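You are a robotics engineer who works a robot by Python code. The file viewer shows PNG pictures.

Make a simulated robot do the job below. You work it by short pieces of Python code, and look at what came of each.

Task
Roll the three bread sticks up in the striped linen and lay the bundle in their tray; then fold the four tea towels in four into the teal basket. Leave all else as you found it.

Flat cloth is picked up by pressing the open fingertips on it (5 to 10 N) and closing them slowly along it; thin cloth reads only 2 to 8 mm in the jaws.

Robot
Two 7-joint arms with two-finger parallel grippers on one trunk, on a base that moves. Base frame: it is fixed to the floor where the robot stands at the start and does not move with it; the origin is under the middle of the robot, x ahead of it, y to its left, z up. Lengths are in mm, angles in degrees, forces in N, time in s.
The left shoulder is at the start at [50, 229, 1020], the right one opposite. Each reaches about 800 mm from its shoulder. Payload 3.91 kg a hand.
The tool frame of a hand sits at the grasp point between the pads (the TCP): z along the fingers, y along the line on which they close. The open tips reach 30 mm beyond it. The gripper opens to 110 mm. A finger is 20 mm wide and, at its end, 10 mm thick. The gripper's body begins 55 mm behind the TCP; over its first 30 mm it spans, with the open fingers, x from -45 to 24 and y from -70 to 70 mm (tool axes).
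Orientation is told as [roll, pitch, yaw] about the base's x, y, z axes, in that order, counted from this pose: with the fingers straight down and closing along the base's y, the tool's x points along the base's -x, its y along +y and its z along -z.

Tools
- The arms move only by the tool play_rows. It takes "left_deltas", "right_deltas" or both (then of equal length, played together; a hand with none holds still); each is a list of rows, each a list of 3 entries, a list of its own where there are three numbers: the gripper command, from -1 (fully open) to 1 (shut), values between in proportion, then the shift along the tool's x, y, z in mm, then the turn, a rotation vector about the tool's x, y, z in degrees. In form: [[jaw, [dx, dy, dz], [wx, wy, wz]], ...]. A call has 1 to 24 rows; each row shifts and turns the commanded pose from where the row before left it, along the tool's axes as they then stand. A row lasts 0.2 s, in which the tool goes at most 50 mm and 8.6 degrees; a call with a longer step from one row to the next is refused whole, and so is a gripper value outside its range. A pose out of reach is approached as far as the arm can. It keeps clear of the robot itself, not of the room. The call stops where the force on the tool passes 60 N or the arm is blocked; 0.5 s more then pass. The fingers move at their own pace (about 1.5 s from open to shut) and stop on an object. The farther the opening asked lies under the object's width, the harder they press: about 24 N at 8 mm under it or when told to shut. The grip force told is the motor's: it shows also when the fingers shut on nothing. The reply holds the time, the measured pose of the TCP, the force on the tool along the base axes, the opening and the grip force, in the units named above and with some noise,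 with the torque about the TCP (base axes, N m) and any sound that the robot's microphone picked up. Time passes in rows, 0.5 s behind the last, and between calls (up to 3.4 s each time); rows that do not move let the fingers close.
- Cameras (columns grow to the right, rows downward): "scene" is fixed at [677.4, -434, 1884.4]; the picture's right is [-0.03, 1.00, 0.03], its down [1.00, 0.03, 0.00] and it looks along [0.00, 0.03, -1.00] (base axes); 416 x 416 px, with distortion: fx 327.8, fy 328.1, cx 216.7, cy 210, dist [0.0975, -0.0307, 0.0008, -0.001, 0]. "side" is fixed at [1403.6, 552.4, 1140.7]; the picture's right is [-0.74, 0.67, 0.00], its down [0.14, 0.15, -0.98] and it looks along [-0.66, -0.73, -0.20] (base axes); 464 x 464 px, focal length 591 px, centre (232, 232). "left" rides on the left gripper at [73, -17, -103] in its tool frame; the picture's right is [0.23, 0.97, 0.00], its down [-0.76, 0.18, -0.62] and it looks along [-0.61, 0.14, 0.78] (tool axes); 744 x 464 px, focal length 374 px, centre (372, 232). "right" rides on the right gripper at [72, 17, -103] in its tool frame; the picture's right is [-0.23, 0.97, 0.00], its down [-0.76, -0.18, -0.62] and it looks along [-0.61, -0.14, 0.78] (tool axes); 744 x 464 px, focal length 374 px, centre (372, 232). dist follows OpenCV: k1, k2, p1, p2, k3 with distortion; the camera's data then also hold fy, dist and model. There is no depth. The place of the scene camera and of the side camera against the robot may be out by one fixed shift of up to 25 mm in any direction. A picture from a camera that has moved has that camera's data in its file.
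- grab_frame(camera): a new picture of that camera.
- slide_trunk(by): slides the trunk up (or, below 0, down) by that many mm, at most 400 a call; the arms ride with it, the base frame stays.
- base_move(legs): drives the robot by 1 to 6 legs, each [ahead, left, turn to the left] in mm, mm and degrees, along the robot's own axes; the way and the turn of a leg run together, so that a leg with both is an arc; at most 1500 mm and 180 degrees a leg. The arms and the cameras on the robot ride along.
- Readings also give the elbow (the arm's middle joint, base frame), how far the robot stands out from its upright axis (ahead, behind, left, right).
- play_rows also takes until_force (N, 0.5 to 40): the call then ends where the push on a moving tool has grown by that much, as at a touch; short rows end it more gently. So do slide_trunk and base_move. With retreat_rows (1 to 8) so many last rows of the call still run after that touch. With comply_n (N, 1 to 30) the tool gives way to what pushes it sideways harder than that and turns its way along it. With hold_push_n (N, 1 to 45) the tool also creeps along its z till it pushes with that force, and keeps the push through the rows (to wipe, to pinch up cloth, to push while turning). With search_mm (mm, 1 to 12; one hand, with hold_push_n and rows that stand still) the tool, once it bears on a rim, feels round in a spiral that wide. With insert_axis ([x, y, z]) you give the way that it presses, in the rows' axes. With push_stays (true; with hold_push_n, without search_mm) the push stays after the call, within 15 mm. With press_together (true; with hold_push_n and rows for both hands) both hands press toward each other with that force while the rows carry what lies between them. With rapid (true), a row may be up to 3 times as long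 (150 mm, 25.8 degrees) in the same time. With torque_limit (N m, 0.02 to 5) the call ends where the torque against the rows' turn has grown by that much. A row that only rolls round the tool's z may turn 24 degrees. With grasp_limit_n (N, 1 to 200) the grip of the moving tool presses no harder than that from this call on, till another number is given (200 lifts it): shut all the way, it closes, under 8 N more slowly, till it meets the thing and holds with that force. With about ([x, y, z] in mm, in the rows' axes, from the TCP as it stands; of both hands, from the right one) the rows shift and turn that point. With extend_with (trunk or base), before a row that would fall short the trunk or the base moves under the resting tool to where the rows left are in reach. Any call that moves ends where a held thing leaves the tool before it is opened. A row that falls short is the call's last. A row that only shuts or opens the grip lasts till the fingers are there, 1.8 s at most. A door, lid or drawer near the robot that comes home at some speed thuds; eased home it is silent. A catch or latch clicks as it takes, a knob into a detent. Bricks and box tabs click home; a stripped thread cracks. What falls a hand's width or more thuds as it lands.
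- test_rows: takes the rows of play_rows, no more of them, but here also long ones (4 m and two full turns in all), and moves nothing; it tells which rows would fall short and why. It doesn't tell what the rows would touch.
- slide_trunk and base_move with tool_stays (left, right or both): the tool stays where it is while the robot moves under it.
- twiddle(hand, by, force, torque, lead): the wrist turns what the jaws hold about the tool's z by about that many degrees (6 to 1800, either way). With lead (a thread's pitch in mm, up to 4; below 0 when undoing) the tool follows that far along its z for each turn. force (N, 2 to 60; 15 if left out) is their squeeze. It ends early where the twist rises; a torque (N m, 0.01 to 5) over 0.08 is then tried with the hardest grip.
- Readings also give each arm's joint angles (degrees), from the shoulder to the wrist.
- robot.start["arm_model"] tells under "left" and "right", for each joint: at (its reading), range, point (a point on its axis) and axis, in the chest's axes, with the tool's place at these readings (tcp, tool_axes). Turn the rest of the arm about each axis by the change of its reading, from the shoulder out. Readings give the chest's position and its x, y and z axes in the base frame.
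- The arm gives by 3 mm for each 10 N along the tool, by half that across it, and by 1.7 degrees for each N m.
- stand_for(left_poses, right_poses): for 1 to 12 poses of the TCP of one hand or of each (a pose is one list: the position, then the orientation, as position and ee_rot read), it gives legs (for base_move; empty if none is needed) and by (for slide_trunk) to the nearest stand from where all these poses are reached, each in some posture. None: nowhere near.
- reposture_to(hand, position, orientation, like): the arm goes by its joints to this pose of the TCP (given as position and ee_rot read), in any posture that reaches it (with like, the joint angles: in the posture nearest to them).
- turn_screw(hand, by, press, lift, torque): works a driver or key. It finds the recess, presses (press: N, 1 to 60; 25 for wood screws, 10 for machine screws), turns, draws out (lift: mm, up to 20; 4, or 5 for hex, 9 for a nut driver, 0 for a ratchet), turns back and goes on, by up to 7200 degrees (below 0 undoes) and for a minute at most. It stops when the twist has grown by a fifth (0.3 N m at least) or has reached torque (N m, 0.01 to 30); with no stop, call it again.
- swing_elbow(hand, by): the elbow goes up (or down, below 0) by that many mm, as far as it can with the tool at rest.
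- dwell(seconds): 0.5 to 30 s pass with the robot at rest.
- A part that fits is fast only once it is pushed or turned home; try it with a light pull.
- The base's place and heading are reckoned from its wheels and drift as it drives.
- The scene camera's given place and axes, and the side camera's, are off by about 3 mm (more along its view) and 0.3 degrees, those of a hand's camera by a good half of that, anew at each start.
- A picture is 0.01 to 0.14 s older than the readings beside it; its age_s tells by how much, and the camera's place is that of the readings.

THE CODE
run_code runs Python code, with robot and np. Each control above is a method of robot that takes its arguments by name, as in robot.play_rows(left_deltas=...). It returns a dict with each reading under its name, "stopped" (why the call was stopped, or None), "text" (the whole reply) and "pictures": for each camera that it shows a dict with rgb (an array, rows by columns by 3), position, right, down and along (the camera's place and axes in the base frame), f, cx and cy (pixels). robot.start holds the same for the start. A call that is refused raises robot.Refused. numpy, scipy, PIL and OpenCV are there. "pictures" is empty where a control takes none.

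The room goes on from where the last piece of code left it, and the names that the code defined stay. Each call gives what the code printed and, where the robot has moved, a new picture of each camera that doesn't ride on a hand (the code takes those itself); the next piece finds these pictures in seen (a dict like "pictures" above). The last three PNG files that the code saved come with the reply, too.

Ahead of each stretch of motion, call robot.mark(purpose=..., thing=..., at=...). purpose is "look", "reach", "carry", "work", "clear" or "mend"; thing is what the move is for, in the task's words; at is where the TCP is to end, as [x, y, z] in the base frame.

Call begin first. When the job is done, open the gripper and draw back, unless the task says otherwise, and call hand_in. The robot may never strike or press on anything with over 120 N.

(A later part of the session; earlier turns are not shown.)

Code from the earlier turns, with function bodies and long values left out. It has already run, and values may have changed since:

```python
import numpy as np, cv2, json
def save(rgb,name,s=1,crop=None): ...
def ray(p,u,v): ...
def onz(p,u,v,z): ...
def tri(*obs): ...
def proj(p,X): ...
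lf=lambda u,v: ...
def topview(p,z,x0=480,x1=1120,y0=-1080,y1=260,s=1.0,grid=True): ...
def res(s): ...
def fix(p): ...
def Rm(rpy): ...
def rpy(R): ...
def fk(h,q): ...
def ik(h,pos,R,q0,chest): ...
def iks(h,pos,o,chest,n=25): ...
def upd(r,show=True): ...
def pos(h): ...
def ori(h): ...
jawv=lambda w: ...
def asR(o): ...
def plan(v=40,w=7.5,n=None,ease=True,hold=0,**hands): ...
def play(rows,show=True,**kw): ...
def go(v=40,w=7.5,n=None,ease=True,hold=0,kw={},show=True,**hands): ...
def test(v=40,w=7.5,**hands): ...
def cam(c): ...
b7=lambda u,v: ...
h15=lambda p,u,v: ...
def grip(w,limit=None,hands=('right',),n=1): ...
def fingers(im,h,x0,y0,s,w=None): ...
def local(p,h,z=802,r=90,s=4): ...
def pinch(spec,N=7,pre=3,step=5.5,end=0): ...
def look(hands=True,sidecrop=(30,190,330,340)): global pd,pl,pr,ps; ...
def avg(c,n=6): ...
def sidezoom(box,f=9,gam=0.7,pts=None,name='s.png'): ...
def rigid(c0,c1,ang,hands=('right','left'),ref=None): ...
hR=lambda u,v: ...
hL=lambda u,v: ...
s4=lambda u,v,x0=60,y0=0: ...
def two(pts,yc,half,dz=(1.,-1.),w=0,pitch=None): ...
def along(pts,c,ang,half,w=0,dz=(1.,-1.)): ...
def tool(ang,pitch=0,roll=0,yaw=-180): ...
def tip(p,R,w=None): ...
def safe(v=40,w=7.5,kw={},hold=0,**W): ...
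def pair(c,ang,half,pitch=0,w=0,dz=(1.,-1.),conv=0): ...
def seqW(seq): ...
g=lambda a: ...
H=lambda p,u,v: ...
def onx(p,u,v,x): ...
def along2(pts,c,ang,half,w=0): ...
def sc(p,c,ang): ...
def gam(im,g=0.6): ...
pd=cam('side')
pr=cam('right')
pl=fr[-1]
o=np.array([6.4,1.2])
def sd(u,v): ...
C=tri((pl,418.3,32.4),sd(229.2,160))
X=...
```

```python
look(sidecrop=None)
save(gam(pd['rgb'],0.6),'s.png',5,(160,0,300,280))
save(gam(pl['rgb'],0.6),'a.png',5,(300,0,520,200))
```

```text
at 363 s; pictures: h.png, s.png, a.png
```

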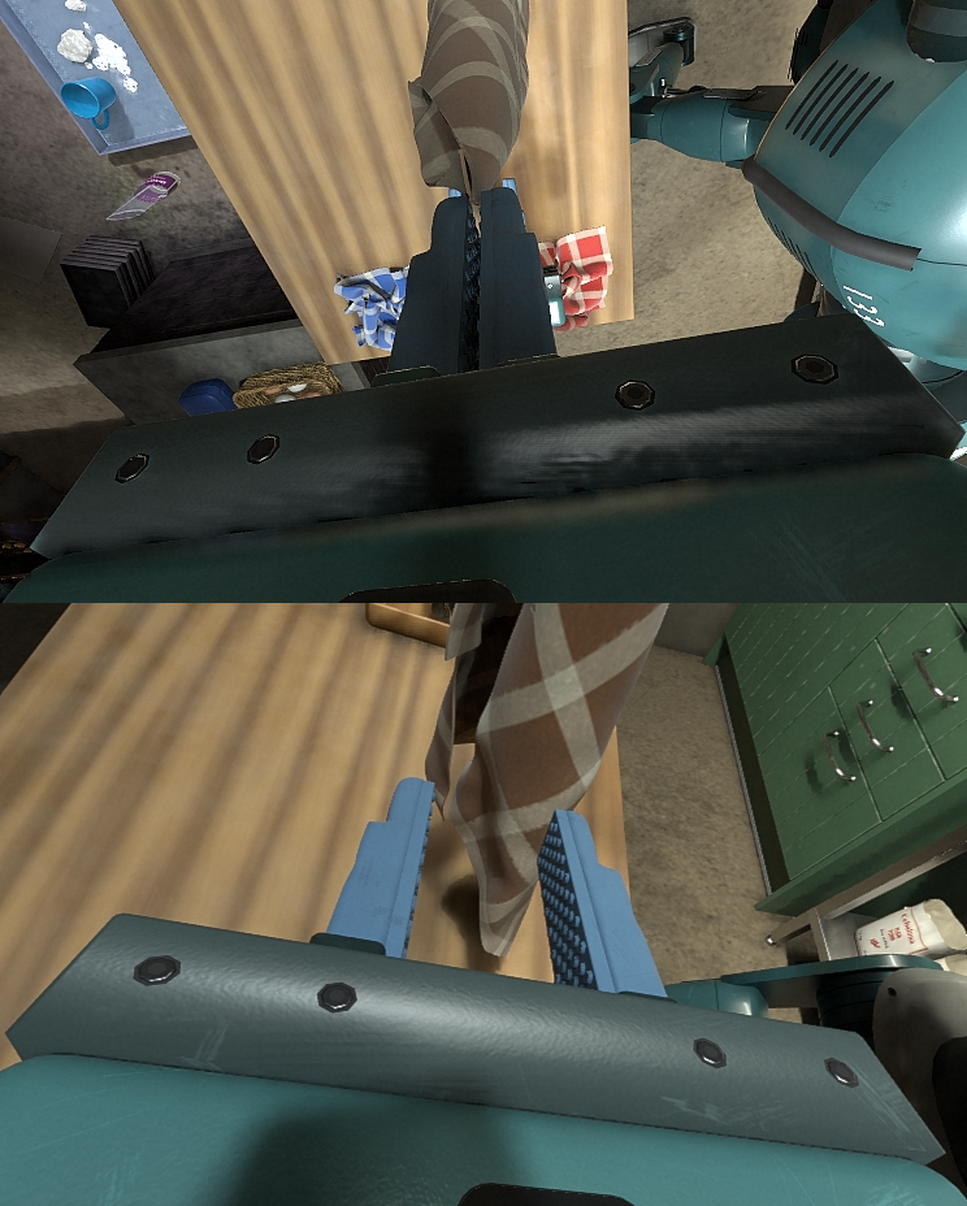

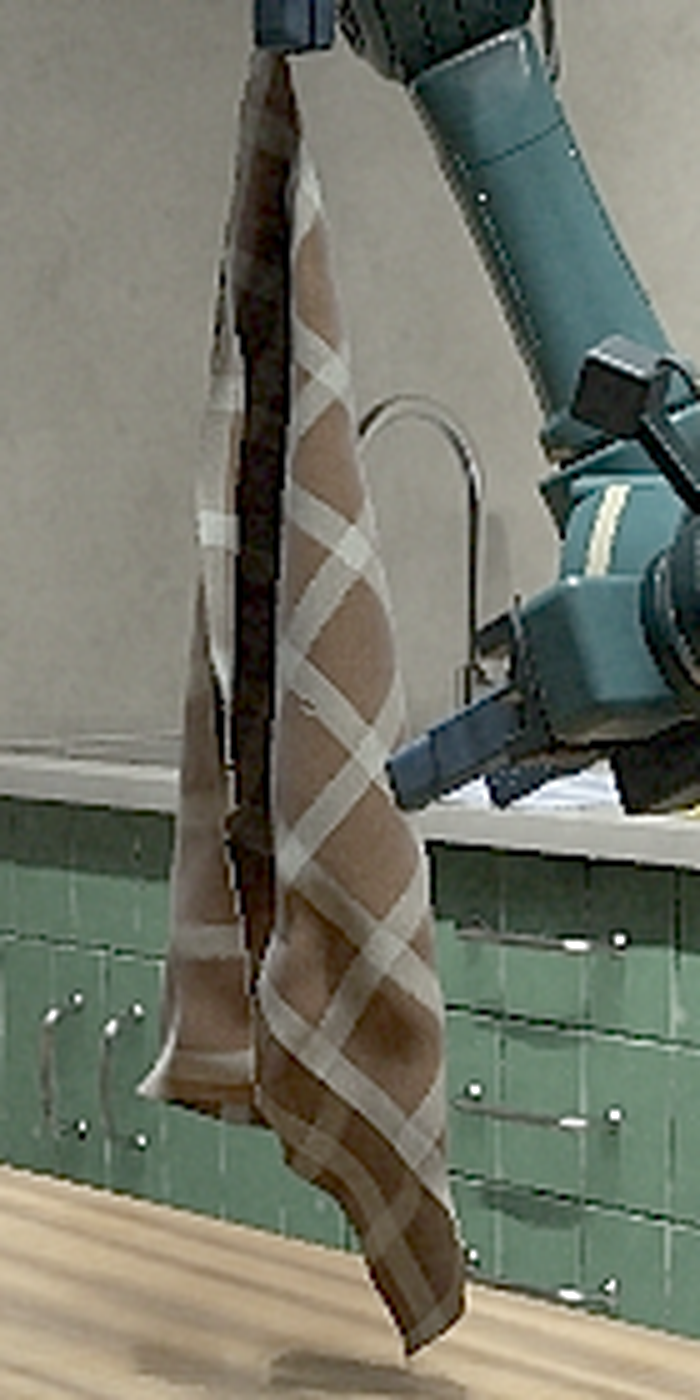

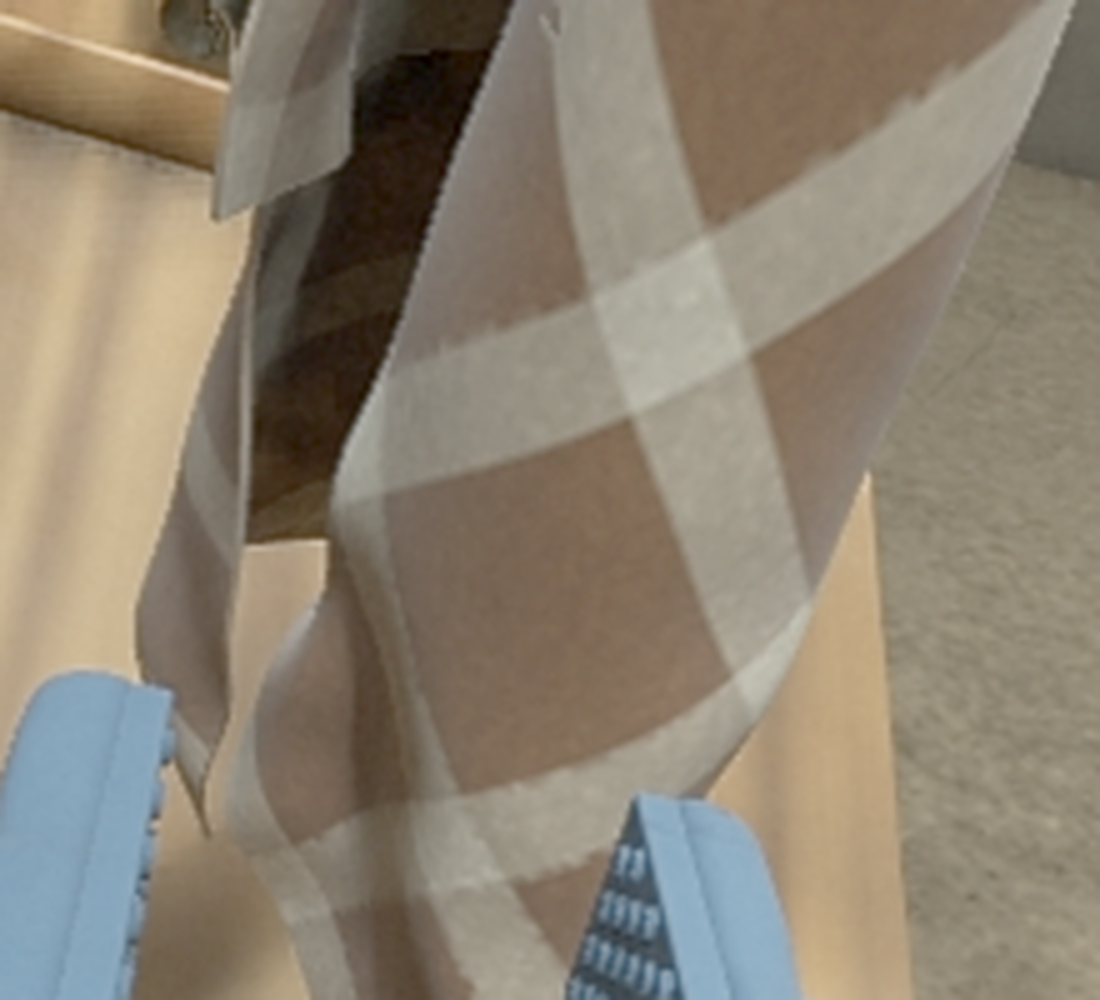

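```python
pl=cam('left');pd=avg('side',4);pl2=cam('left')
save(np.hstack([gam(pl['rgb'][0:110,320:420],0.6),gam(pl2['rgb'][0:110,320:420],0.6)]),'a.png',6)
save(gam(pd['rgb'],0.45),'s.png',14,(185,120,245,190))
for X in [pos('left')+ori('left')@np.array([10,-22.7,30]),pos('left')+ori('left')@np.array([-10,-22.7,30])]:
    uv=proj(pd,X[None])[0];print(X.round(0),((uv-[185,120])*14).round(0))
```

```text
[ 709. -230. 1053.] [649. 433.]
[ 709. -221. 1035.] [692. 582.]
at 363 s; pictures: a.png, s.png
```

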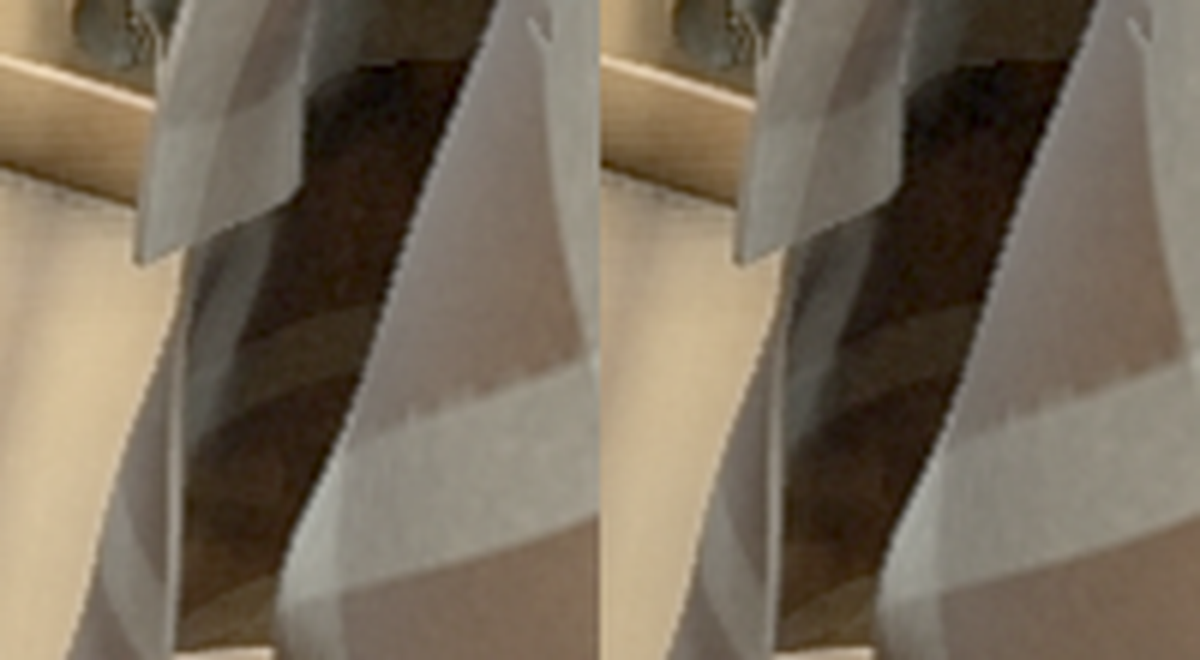

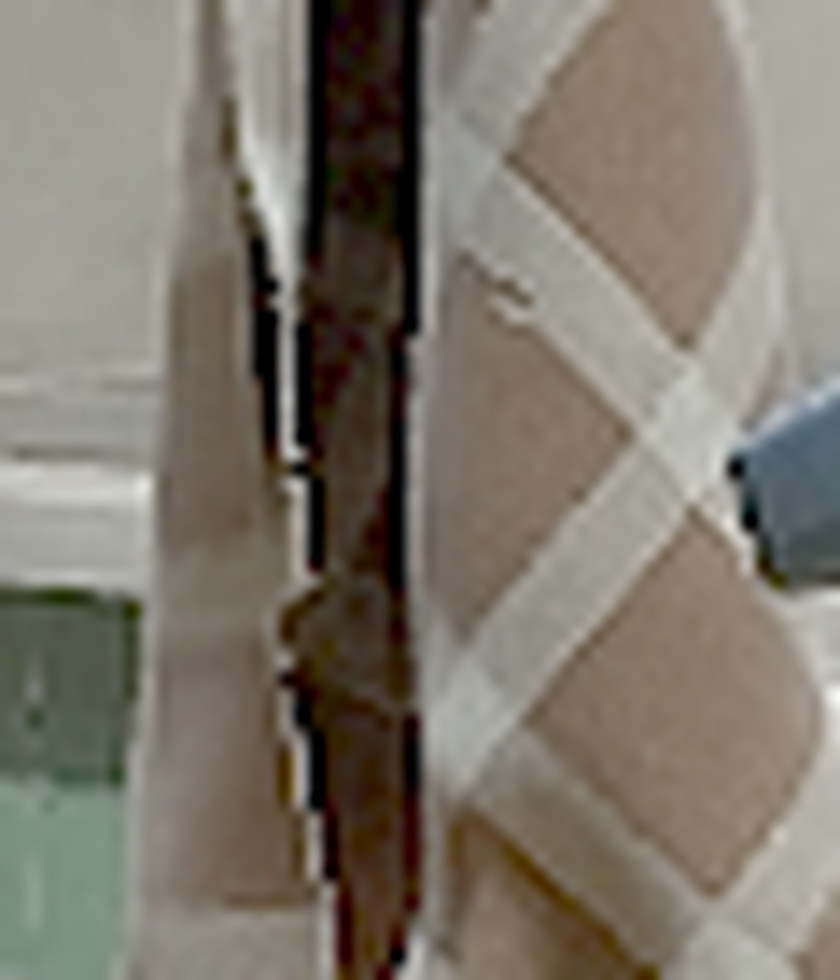

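```python
o=np.array([5.9,0.9])
C,e=tri((pl,343.3,44.3),sd(207.5,161));print('corner',C,e)
print('bend',onz(pl,370,31.3,C[2]-1).round(0), 'band end',onz(pl,352.5,39.5,C[2]).round(0))
print('hem up',tri((pl,346.5,19),sd(207,156.5)))
print('lobe edge',tri((pl,320+300/6,510/6),sd(185+440/14,120+790/14)))
print('lobe cross',tri((pl,300+670/5,325/5),sd(185+690/14,120+430/14)))
print('long edge',tri((pl,320+175/6,560/6),sd(185+315/14,120+905/14)))
print(pl['position'])
```

```text
corner [ 708.6 -313.8 1031.8] [0.0, 0.0]
bend [ 695. -332. 1031.] band end [ 704. -320. 1032.]
hem up (array([ 708.1, -317.8, 1041.5]), [2.0, 2.0])
lobe edge (array([ 686.8, -317.9, 1002.8]), [3.3, 3.3])
lobe cross (array([ 663.6, -289.1, 1050.5]), [0.6, 0.6])
long edge (array([ 699.2, -327.7,  985.9]), [1.4, 1.4])
[ 704.4 -131.5 1165.2]
at 363 s; pictures: none, as the robot has not moved
```

```python
Rg=tool(-18,0,-72,yaw=90);d=Rg[:,2];print(d.round(2))
lat=np.array([np.cos(np.radians(-18)),np.sin(np.radians(-18)),0])
T=np.array([708.6,-313.8,1047])+22*d+2*lat
robot.mark(purpose='mend',thing='brown tea towel (take the hanging corner)',at=(T-30*d).round().tolist())
r=safe(v=[18,11],w=5,left=[tip(T-50*d,Rg,30),tip(T,Rg,30)])
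look(sidecrop=None)
save(gam(pd['rgb'],0.6),'s.png',7,(165,90,285,210))
save(gam(pl['rgb'],0.6),'a.png',4,(270,40,520,280))
```

```text
[-0.29 -0.9  -0.31]
t 365.2 stopped None
  left [713.5, -307.2, 1048.9] [0.5, 71.8, 72.6] F [-1.4, 1.5, 0.0] w 29.4 g 0.2 q [82, 19, -79, 86, -41, 49, -60]
  right [659.5, -330.5, 1335.2] [-0.2, 0.1, 92.1] F [0.0, -0.2, -0.4] w 2.5 g 3.8 q [160, 17, -126, 64, -29, 115, 126]
  | left joints allow a turn about the tool's z of: [120.0, -290.0]
at 366 s; pictures: scene, side, h.png, s.png, a.png
```

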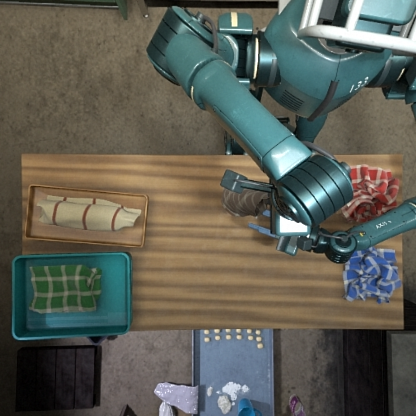

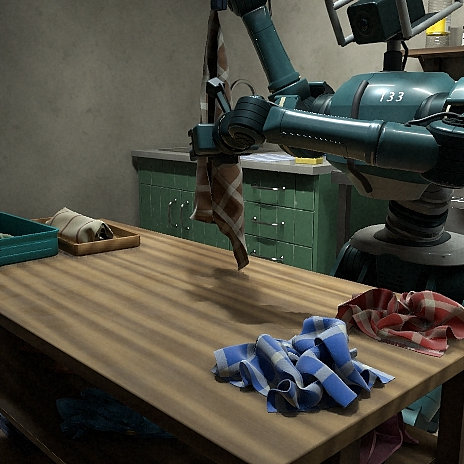

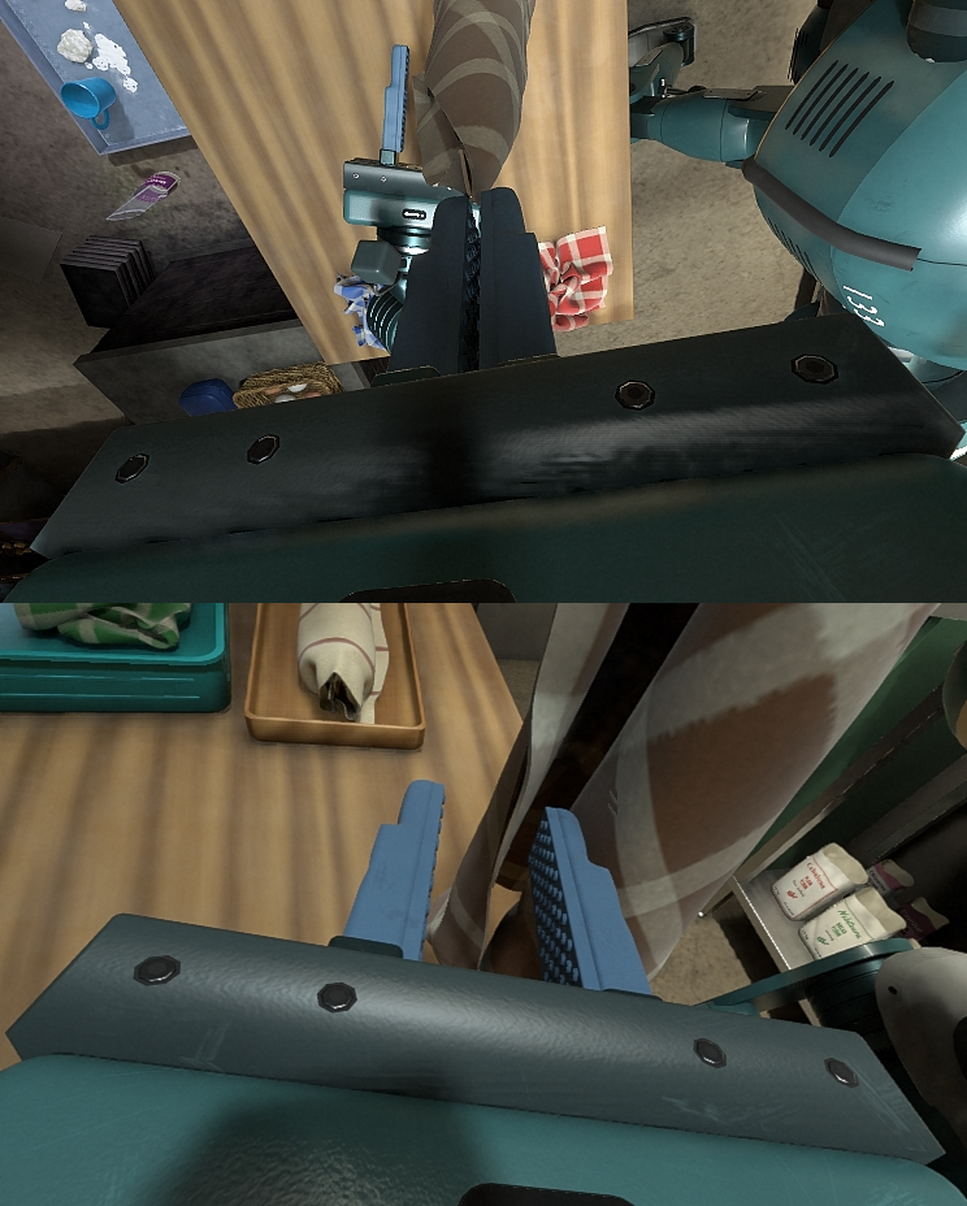

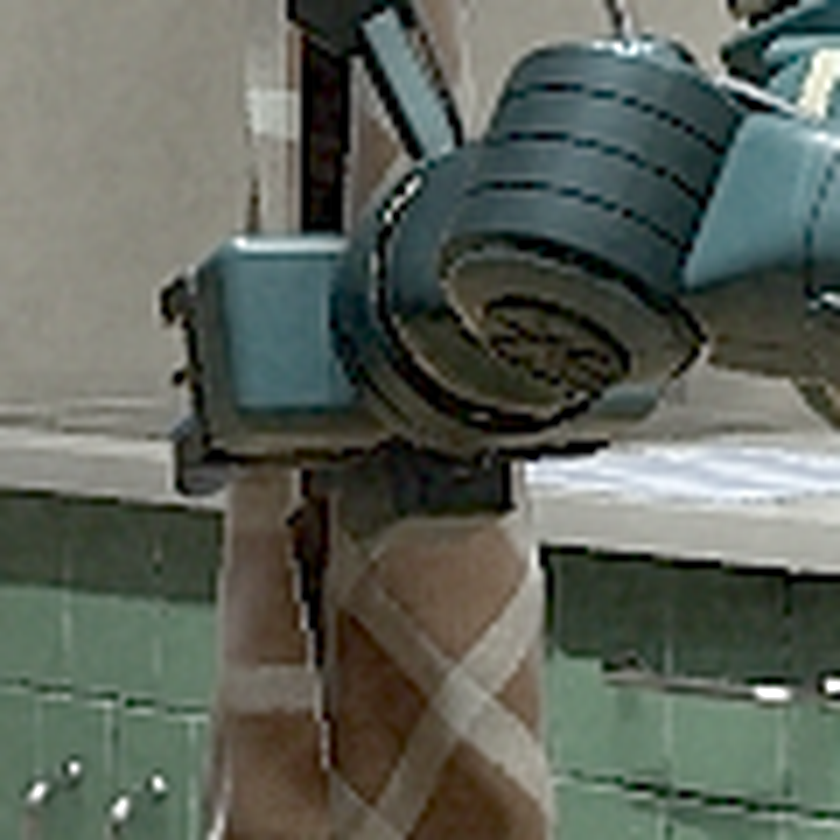

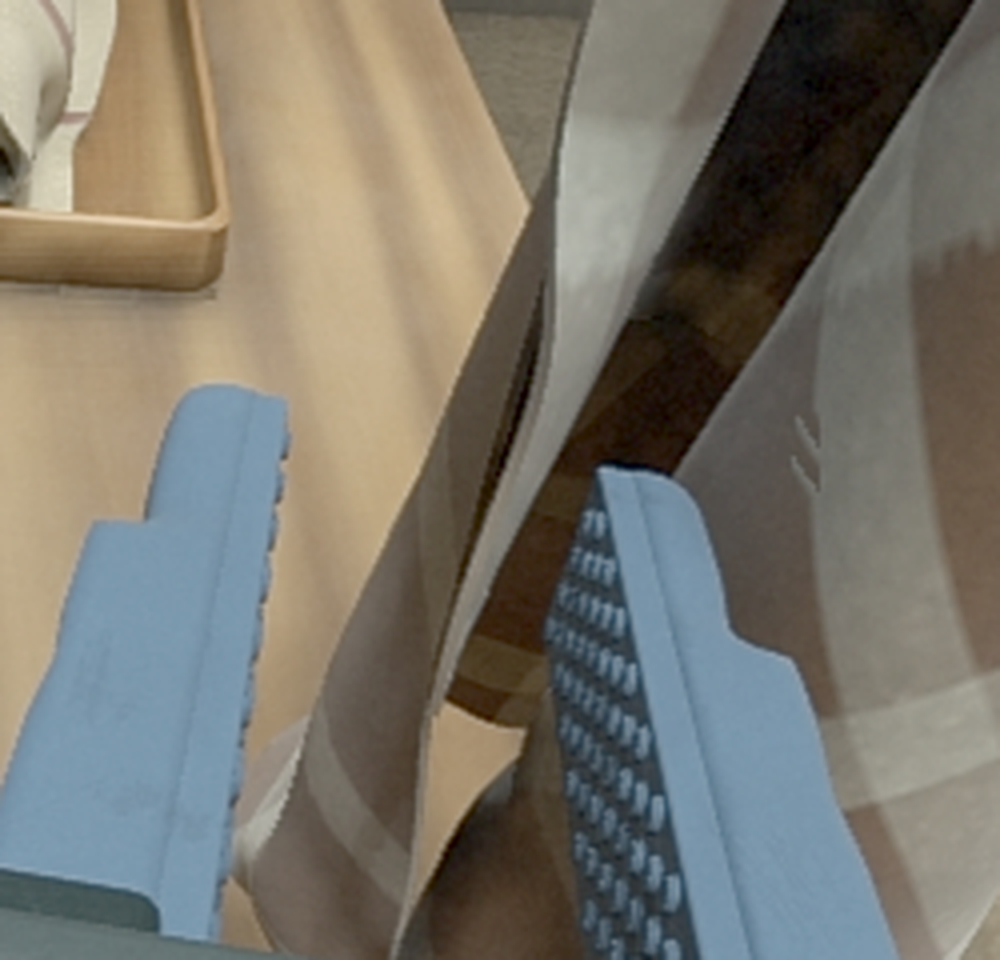

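```python
pl=cam('left')
print((proj(pl,C[None])[0]-[270,40])*4, ori('left').T@(C-pos('left')))
save(gam(pl['rgb'],0.5),'a.png',8,(335,130,435,260))
for z in (10,20,30):
  print(z,[((proj(pl,(pos('left')+ori('left')@np.array([x,0,z]))[None])[0]-[335,130])*8).round(0) for x in(-10,10)])
```

```text
[407.10971793 735.56484486] [-13.81977677   2.59104033  12.73892775]
10 [array([259., 714.]), array([359., 355.])]
20 [array([261., 595.]), array([356., 246.])]
30 [array([263., 489.]), array([353., 149.])]
at 368 s; pictures: a.png
```

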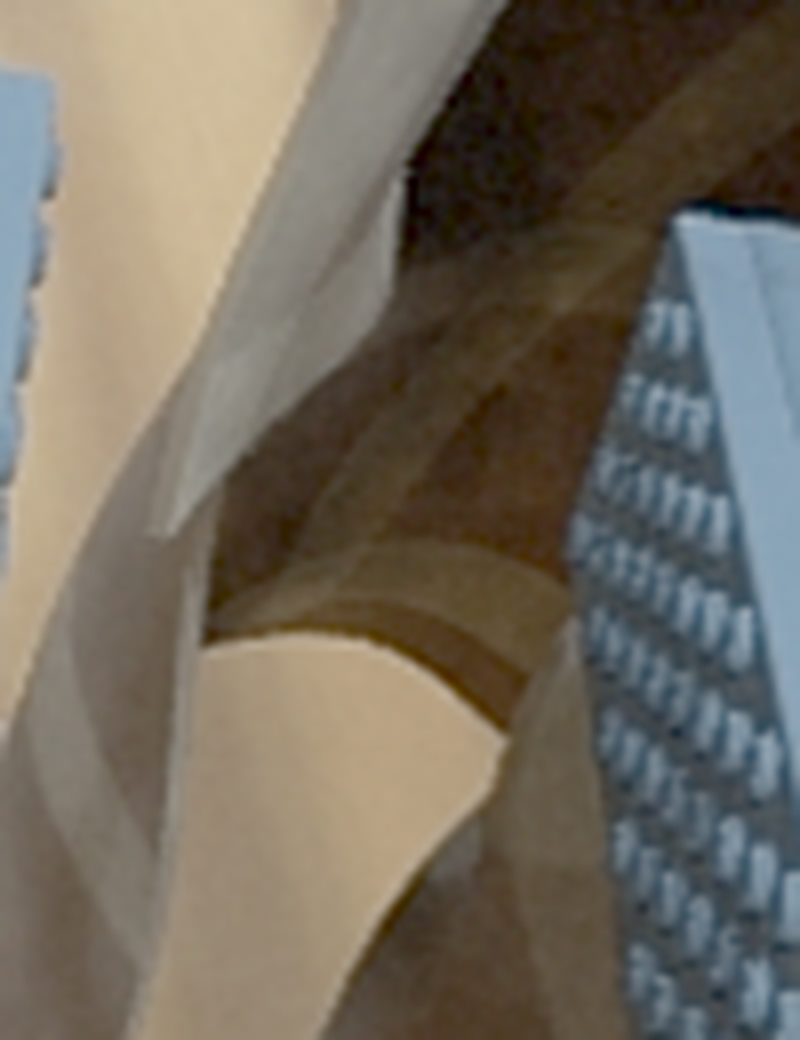

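```python
for z in (1030,1032,1034):
    X=onz(pl,356,197.5,z);Y=onz(pl,335+395/8,130+310/8,z-1);print(z,X.round(0),(ori('left').T@(X-pos('left'))).round(1),(ori('left').T@(Y-pos('left'))).round(1))
pd=avg('side',3);ps=avg('scene',3);pr=cam('right')
save(gam(pd['rgb'],0.5),'s.png',12,(185,130,255,200))
save(gam(pr['rgb'],0.55),'b.png',7,(280,10,400,150))
```

```text
1030 [ 712. -328. 1030.] [-11.5  -4.7  25.6] [-6.1  6.6 45.2]
1032 [ 712. -327. 1032.] [-10.1  -4.9  23.5] [-4.8  6.2 42.7]
1034 [ 713. -325. 1034.] [-8.7 -5.1 21.3] [-3.5  5.8 40.3]
at 368 s; pictures: s.png, b.png
```

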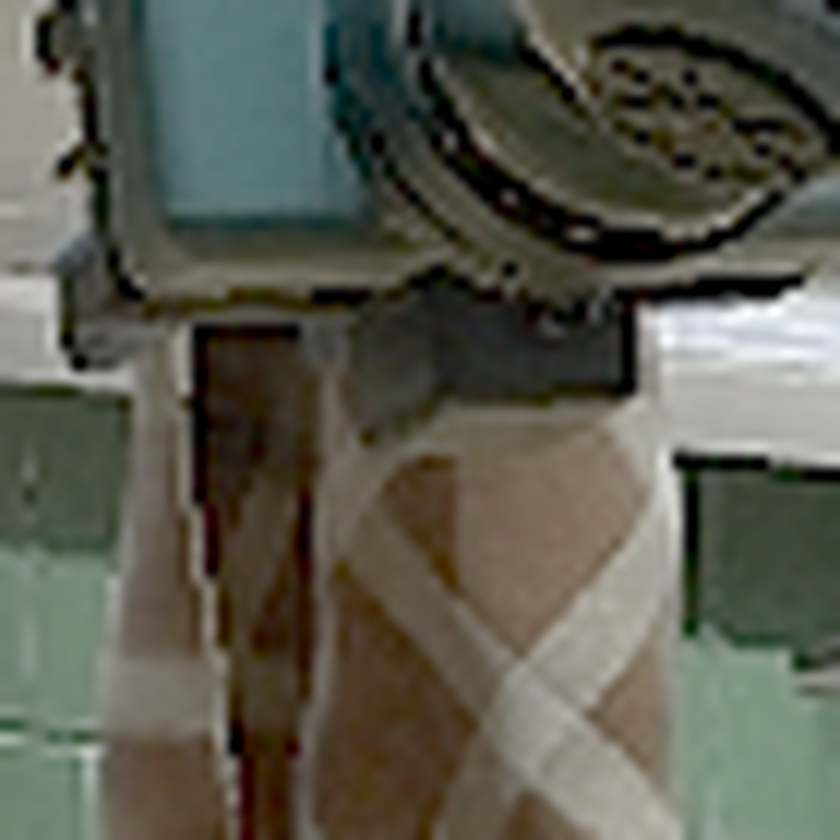

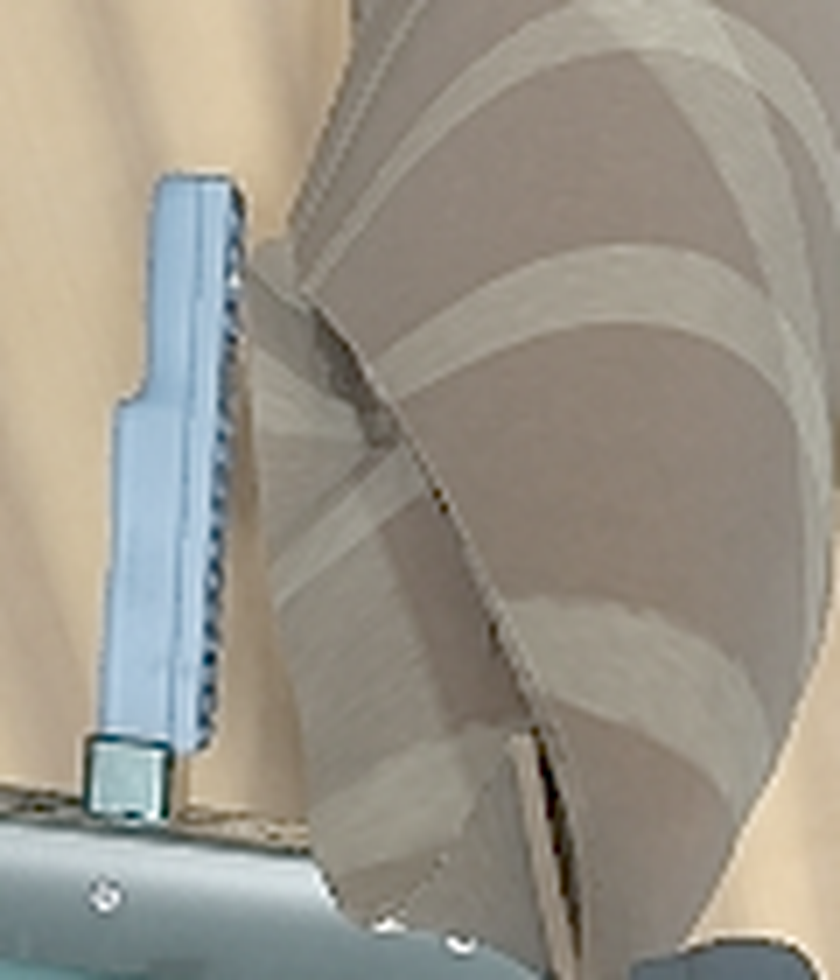

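```python
Rg=ori('left');P=pos('left')+Rg@np.array([-1,-3,6])
r=go(n=3,ease=False,hold=3,left=[(P,None,16)])
pl=cam('left');save(gam(pl['rgb'],0.5),'a.png',8,(335,130,435,260))
```

```text
t 368.9 stopped None
  left [713.8, -313.7, 1046.4] [0.4, 71.9, 72.5] F [-1.5, 1.6, 0.0] w 15.5 g 0.0 q [82, 18, -79, 86, -41, 48, -61]
  right [659.6, -330.5, 1335.2] [-0.2, 0.1, 92.1] F [0.1, -0.2, -0.4] w 2.5 g 3.9 q [160, 17, -126, 64, -29, 115, 126]
  | left joints allow a turn about the tool's z of: [120.0, -290.0]
at 369 s; pictures: scene, side, a.png
```

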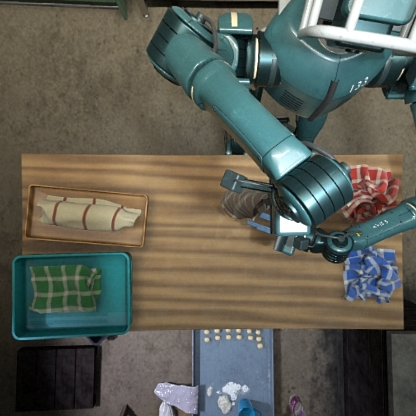

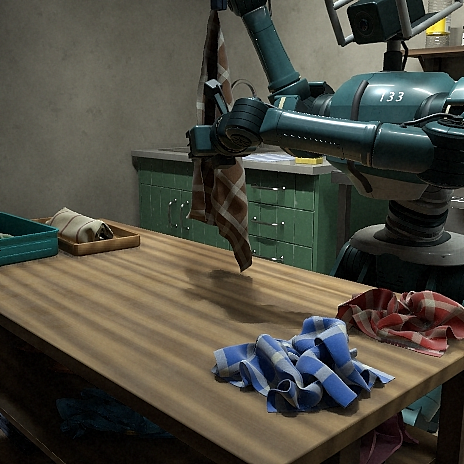

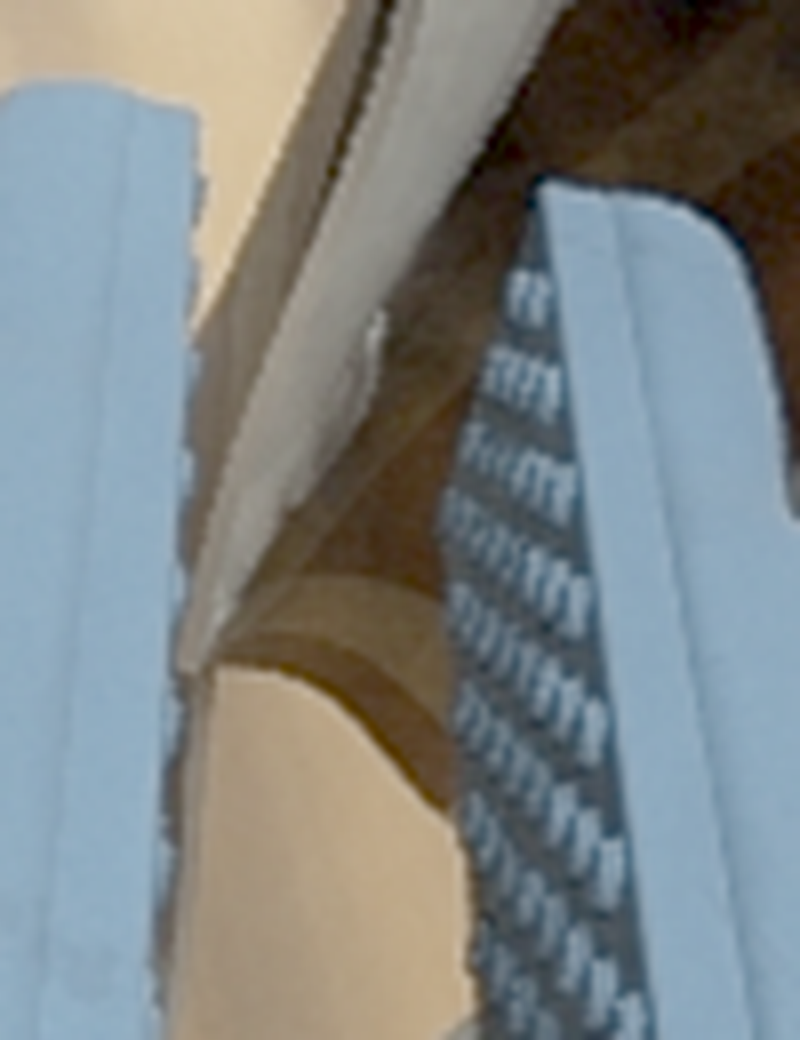

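```python
pl=cam('left');X=onz(pl,335+190/8,130+675/8,1032);print((ori('left').T@(X-pos('left'))).round(1))
save(gam(pl['rgb'],0.5),'a.png',8,(335,130,435,260))
r=grip(0,hands=('left',),n=2)
pl=cam('left');save(gam(pl['rgb'],0.5),'b.png',4,(300,30,500,260))
```

```text
[-10.9  -3.2  12.9]
t 372.4 stopped None
  left [713.9, -313.5, 1046.5] [0.4, 71.9, 72.5] F [-1.5, 1.6, 0.1] w 2.6 g 24.3 q [82, 18, -79, 86, -41, 48, -61]
  right [659.6, -330.5, 1335.2] [-0.3, 0.1, 92.1] F [0.1, -0.1, -0.4] w 2.5 g 4.4 q [160, 17, -126, 64, -29, 115, 126]
  | left joints allow a turn about the tool's z of: [120.0, -290.0]
at 373 s; pictures: scene, side, a.png, b.png
```

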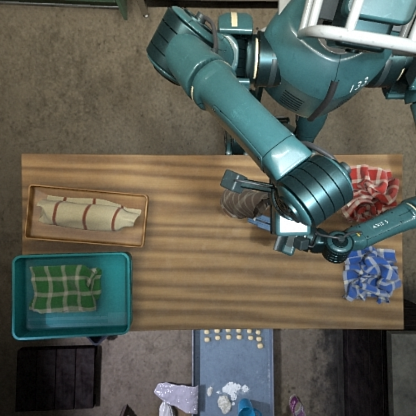

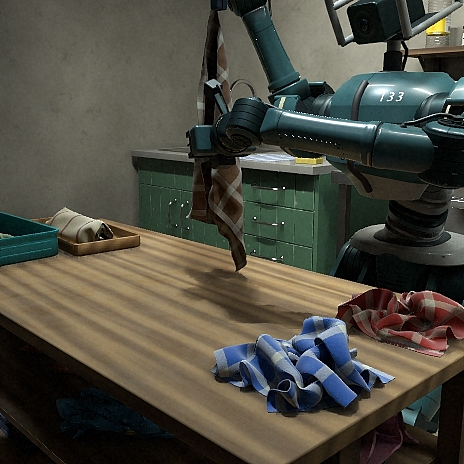

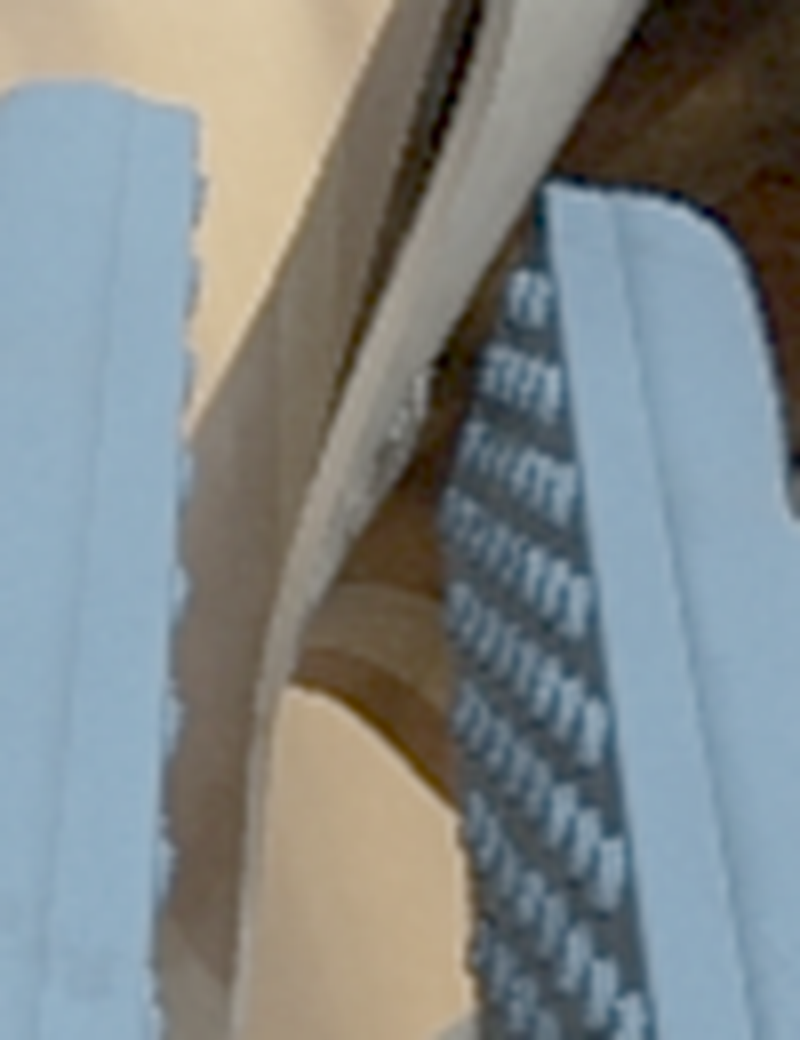

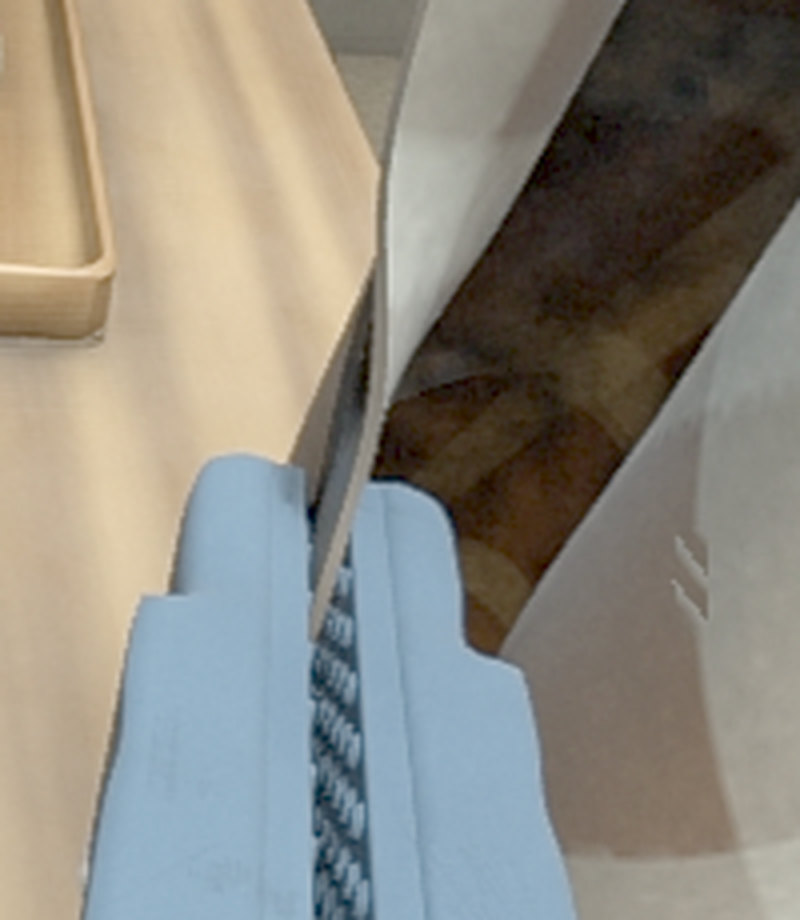

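```python
robot.mark(purpose='work',thing='brown tea towel (spread it between the two corners)',at=[660,-190,1120])
r=safe(v=20,w=6,right=[tip([650,-340,1290],tool(0,0,0,yaw=-268),0)],left=[tip([675,-225,1085],tool(-8,0,-48,yaw=90),0)])
look(sidecrop=None)
save(gam(pd['rgb'],0.7),'s.png',3.5,(130,0,380,300))
```

```text
t 374.8 stopped None
  left [678.8, -202.1, 1104.7] [-0.2, 48.4, 81.8] F [-1.1, 0.7, -0.1] w 2.6 g 23.8 q [108, 36, -89, 105, -48, 55, -34]
  right [650.2, -339.7, 1320.0] [0.2, 0.1, 92.1] F [0.1, 0.0, 0.1] w 2.5 g 4.0 q [160, 22, -122, 70, -31, 114, 130]
  | left joints allow a turn about the tool's z of: [150.0, -260.0]
  | right joints allow a turn about the tool's z of: [50.0, -300.0]
at 375 s; pictures: scene, side, h.png, s.png
```

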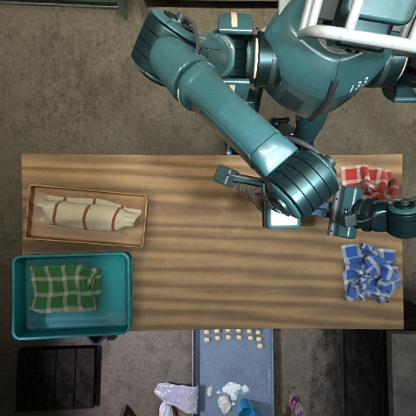

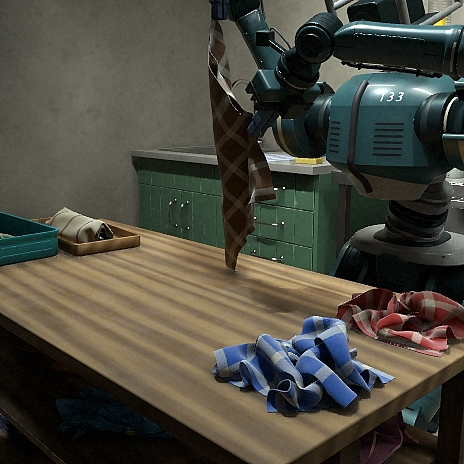

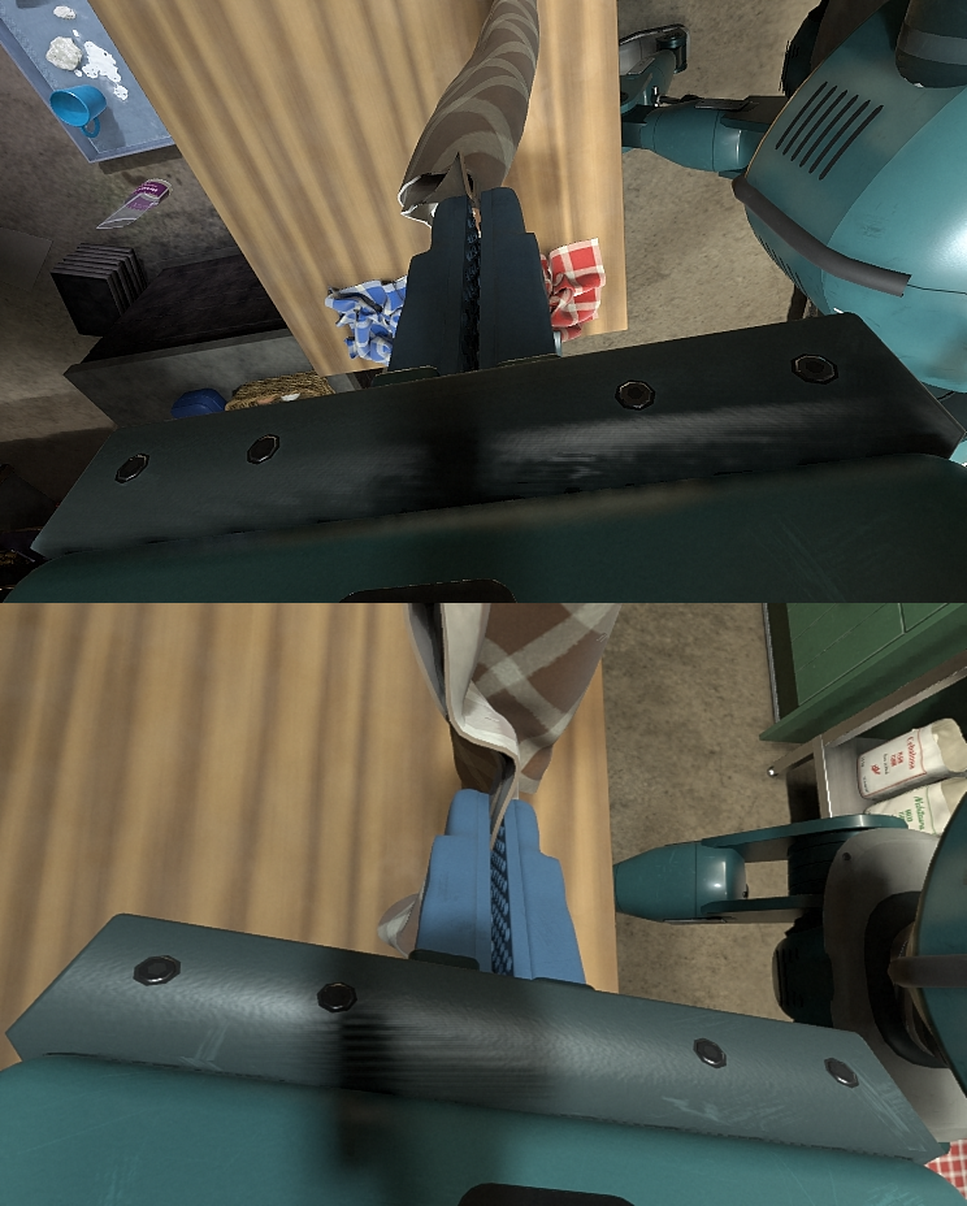

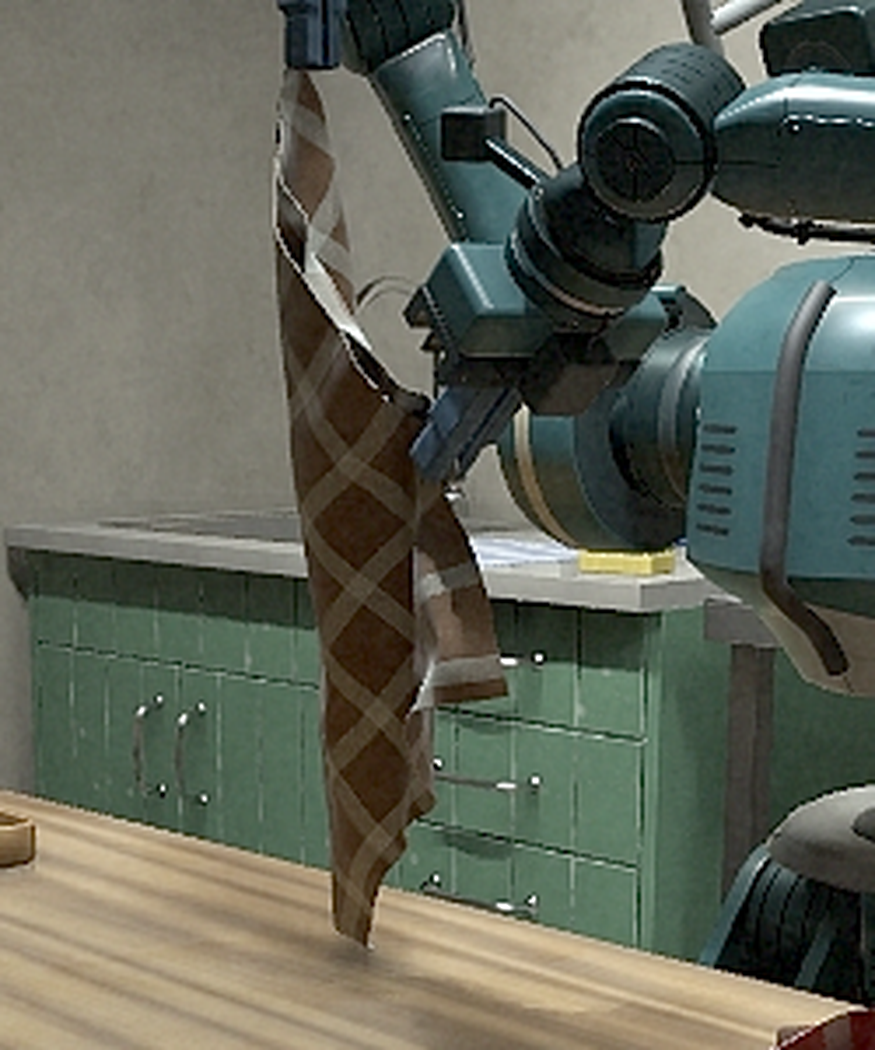

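```python
robot.mark(purpose='mend',thing='brown tea towel (free its long edge from the jaws)',at=[716,-306,1049])
Rg=tool(-18,0,-72,yaw=90)
r=safe(v=20,w=6,hold=3,right=[([659.6,-330.5,1335],tool(0,0,0,yaw=-268),0)],left=[(np.array([713.9,-313.5,1046.5])-8*Rg[:,2],Rg,0)])
r=grip(14,hands=('left',),n=2)
pl=cam('left');save(gam(pl['rgb'],0.5),'a.png',6,(315,90,455,260))
```

```text
t 377.7 stopped None
  left [715.9, -306.5, 1048.1] [-0.3, 71.8, 72.0] F [-1.7, 1.2, -0.2] w 2.6 g 23.5 q [83, 19, -80, 86, -39, 48, -62]
  right [659.4, -330.3, 1334.9] [-0.2, 0.0, 91.7] F [0.0, -0.1, -0.2] w 2.5 g 4.1 q [160, 17, -126, 64, -29, 115, 127]
  | left joints allow a turn about the tool's z of: [120.0, -290.0]
  | right joints allow a turn about the tool's z of: [50.0, -300.0]
t 378.5 stopped None
  left [715.9, -306.4, 1048.1] [-0.3, 71.8, 72.0] F [-1.7, 1.3, -0.2] w 13.6 g 0.1 q [83, 19, -80, 86, -39, 48, -62]
  right [659.4, -330.4, 1334.8] [-0.2, 0.0, 91.7] F [0.0, 0.0, -0.1] w 2.5 g 3.9 q [160, 17, -126, 64, -29, 115, 127]
  | left joints allow a turn about the tool's z of: [120.0, -290.0]
at 379 s; pictures: scene, side, a.png
```

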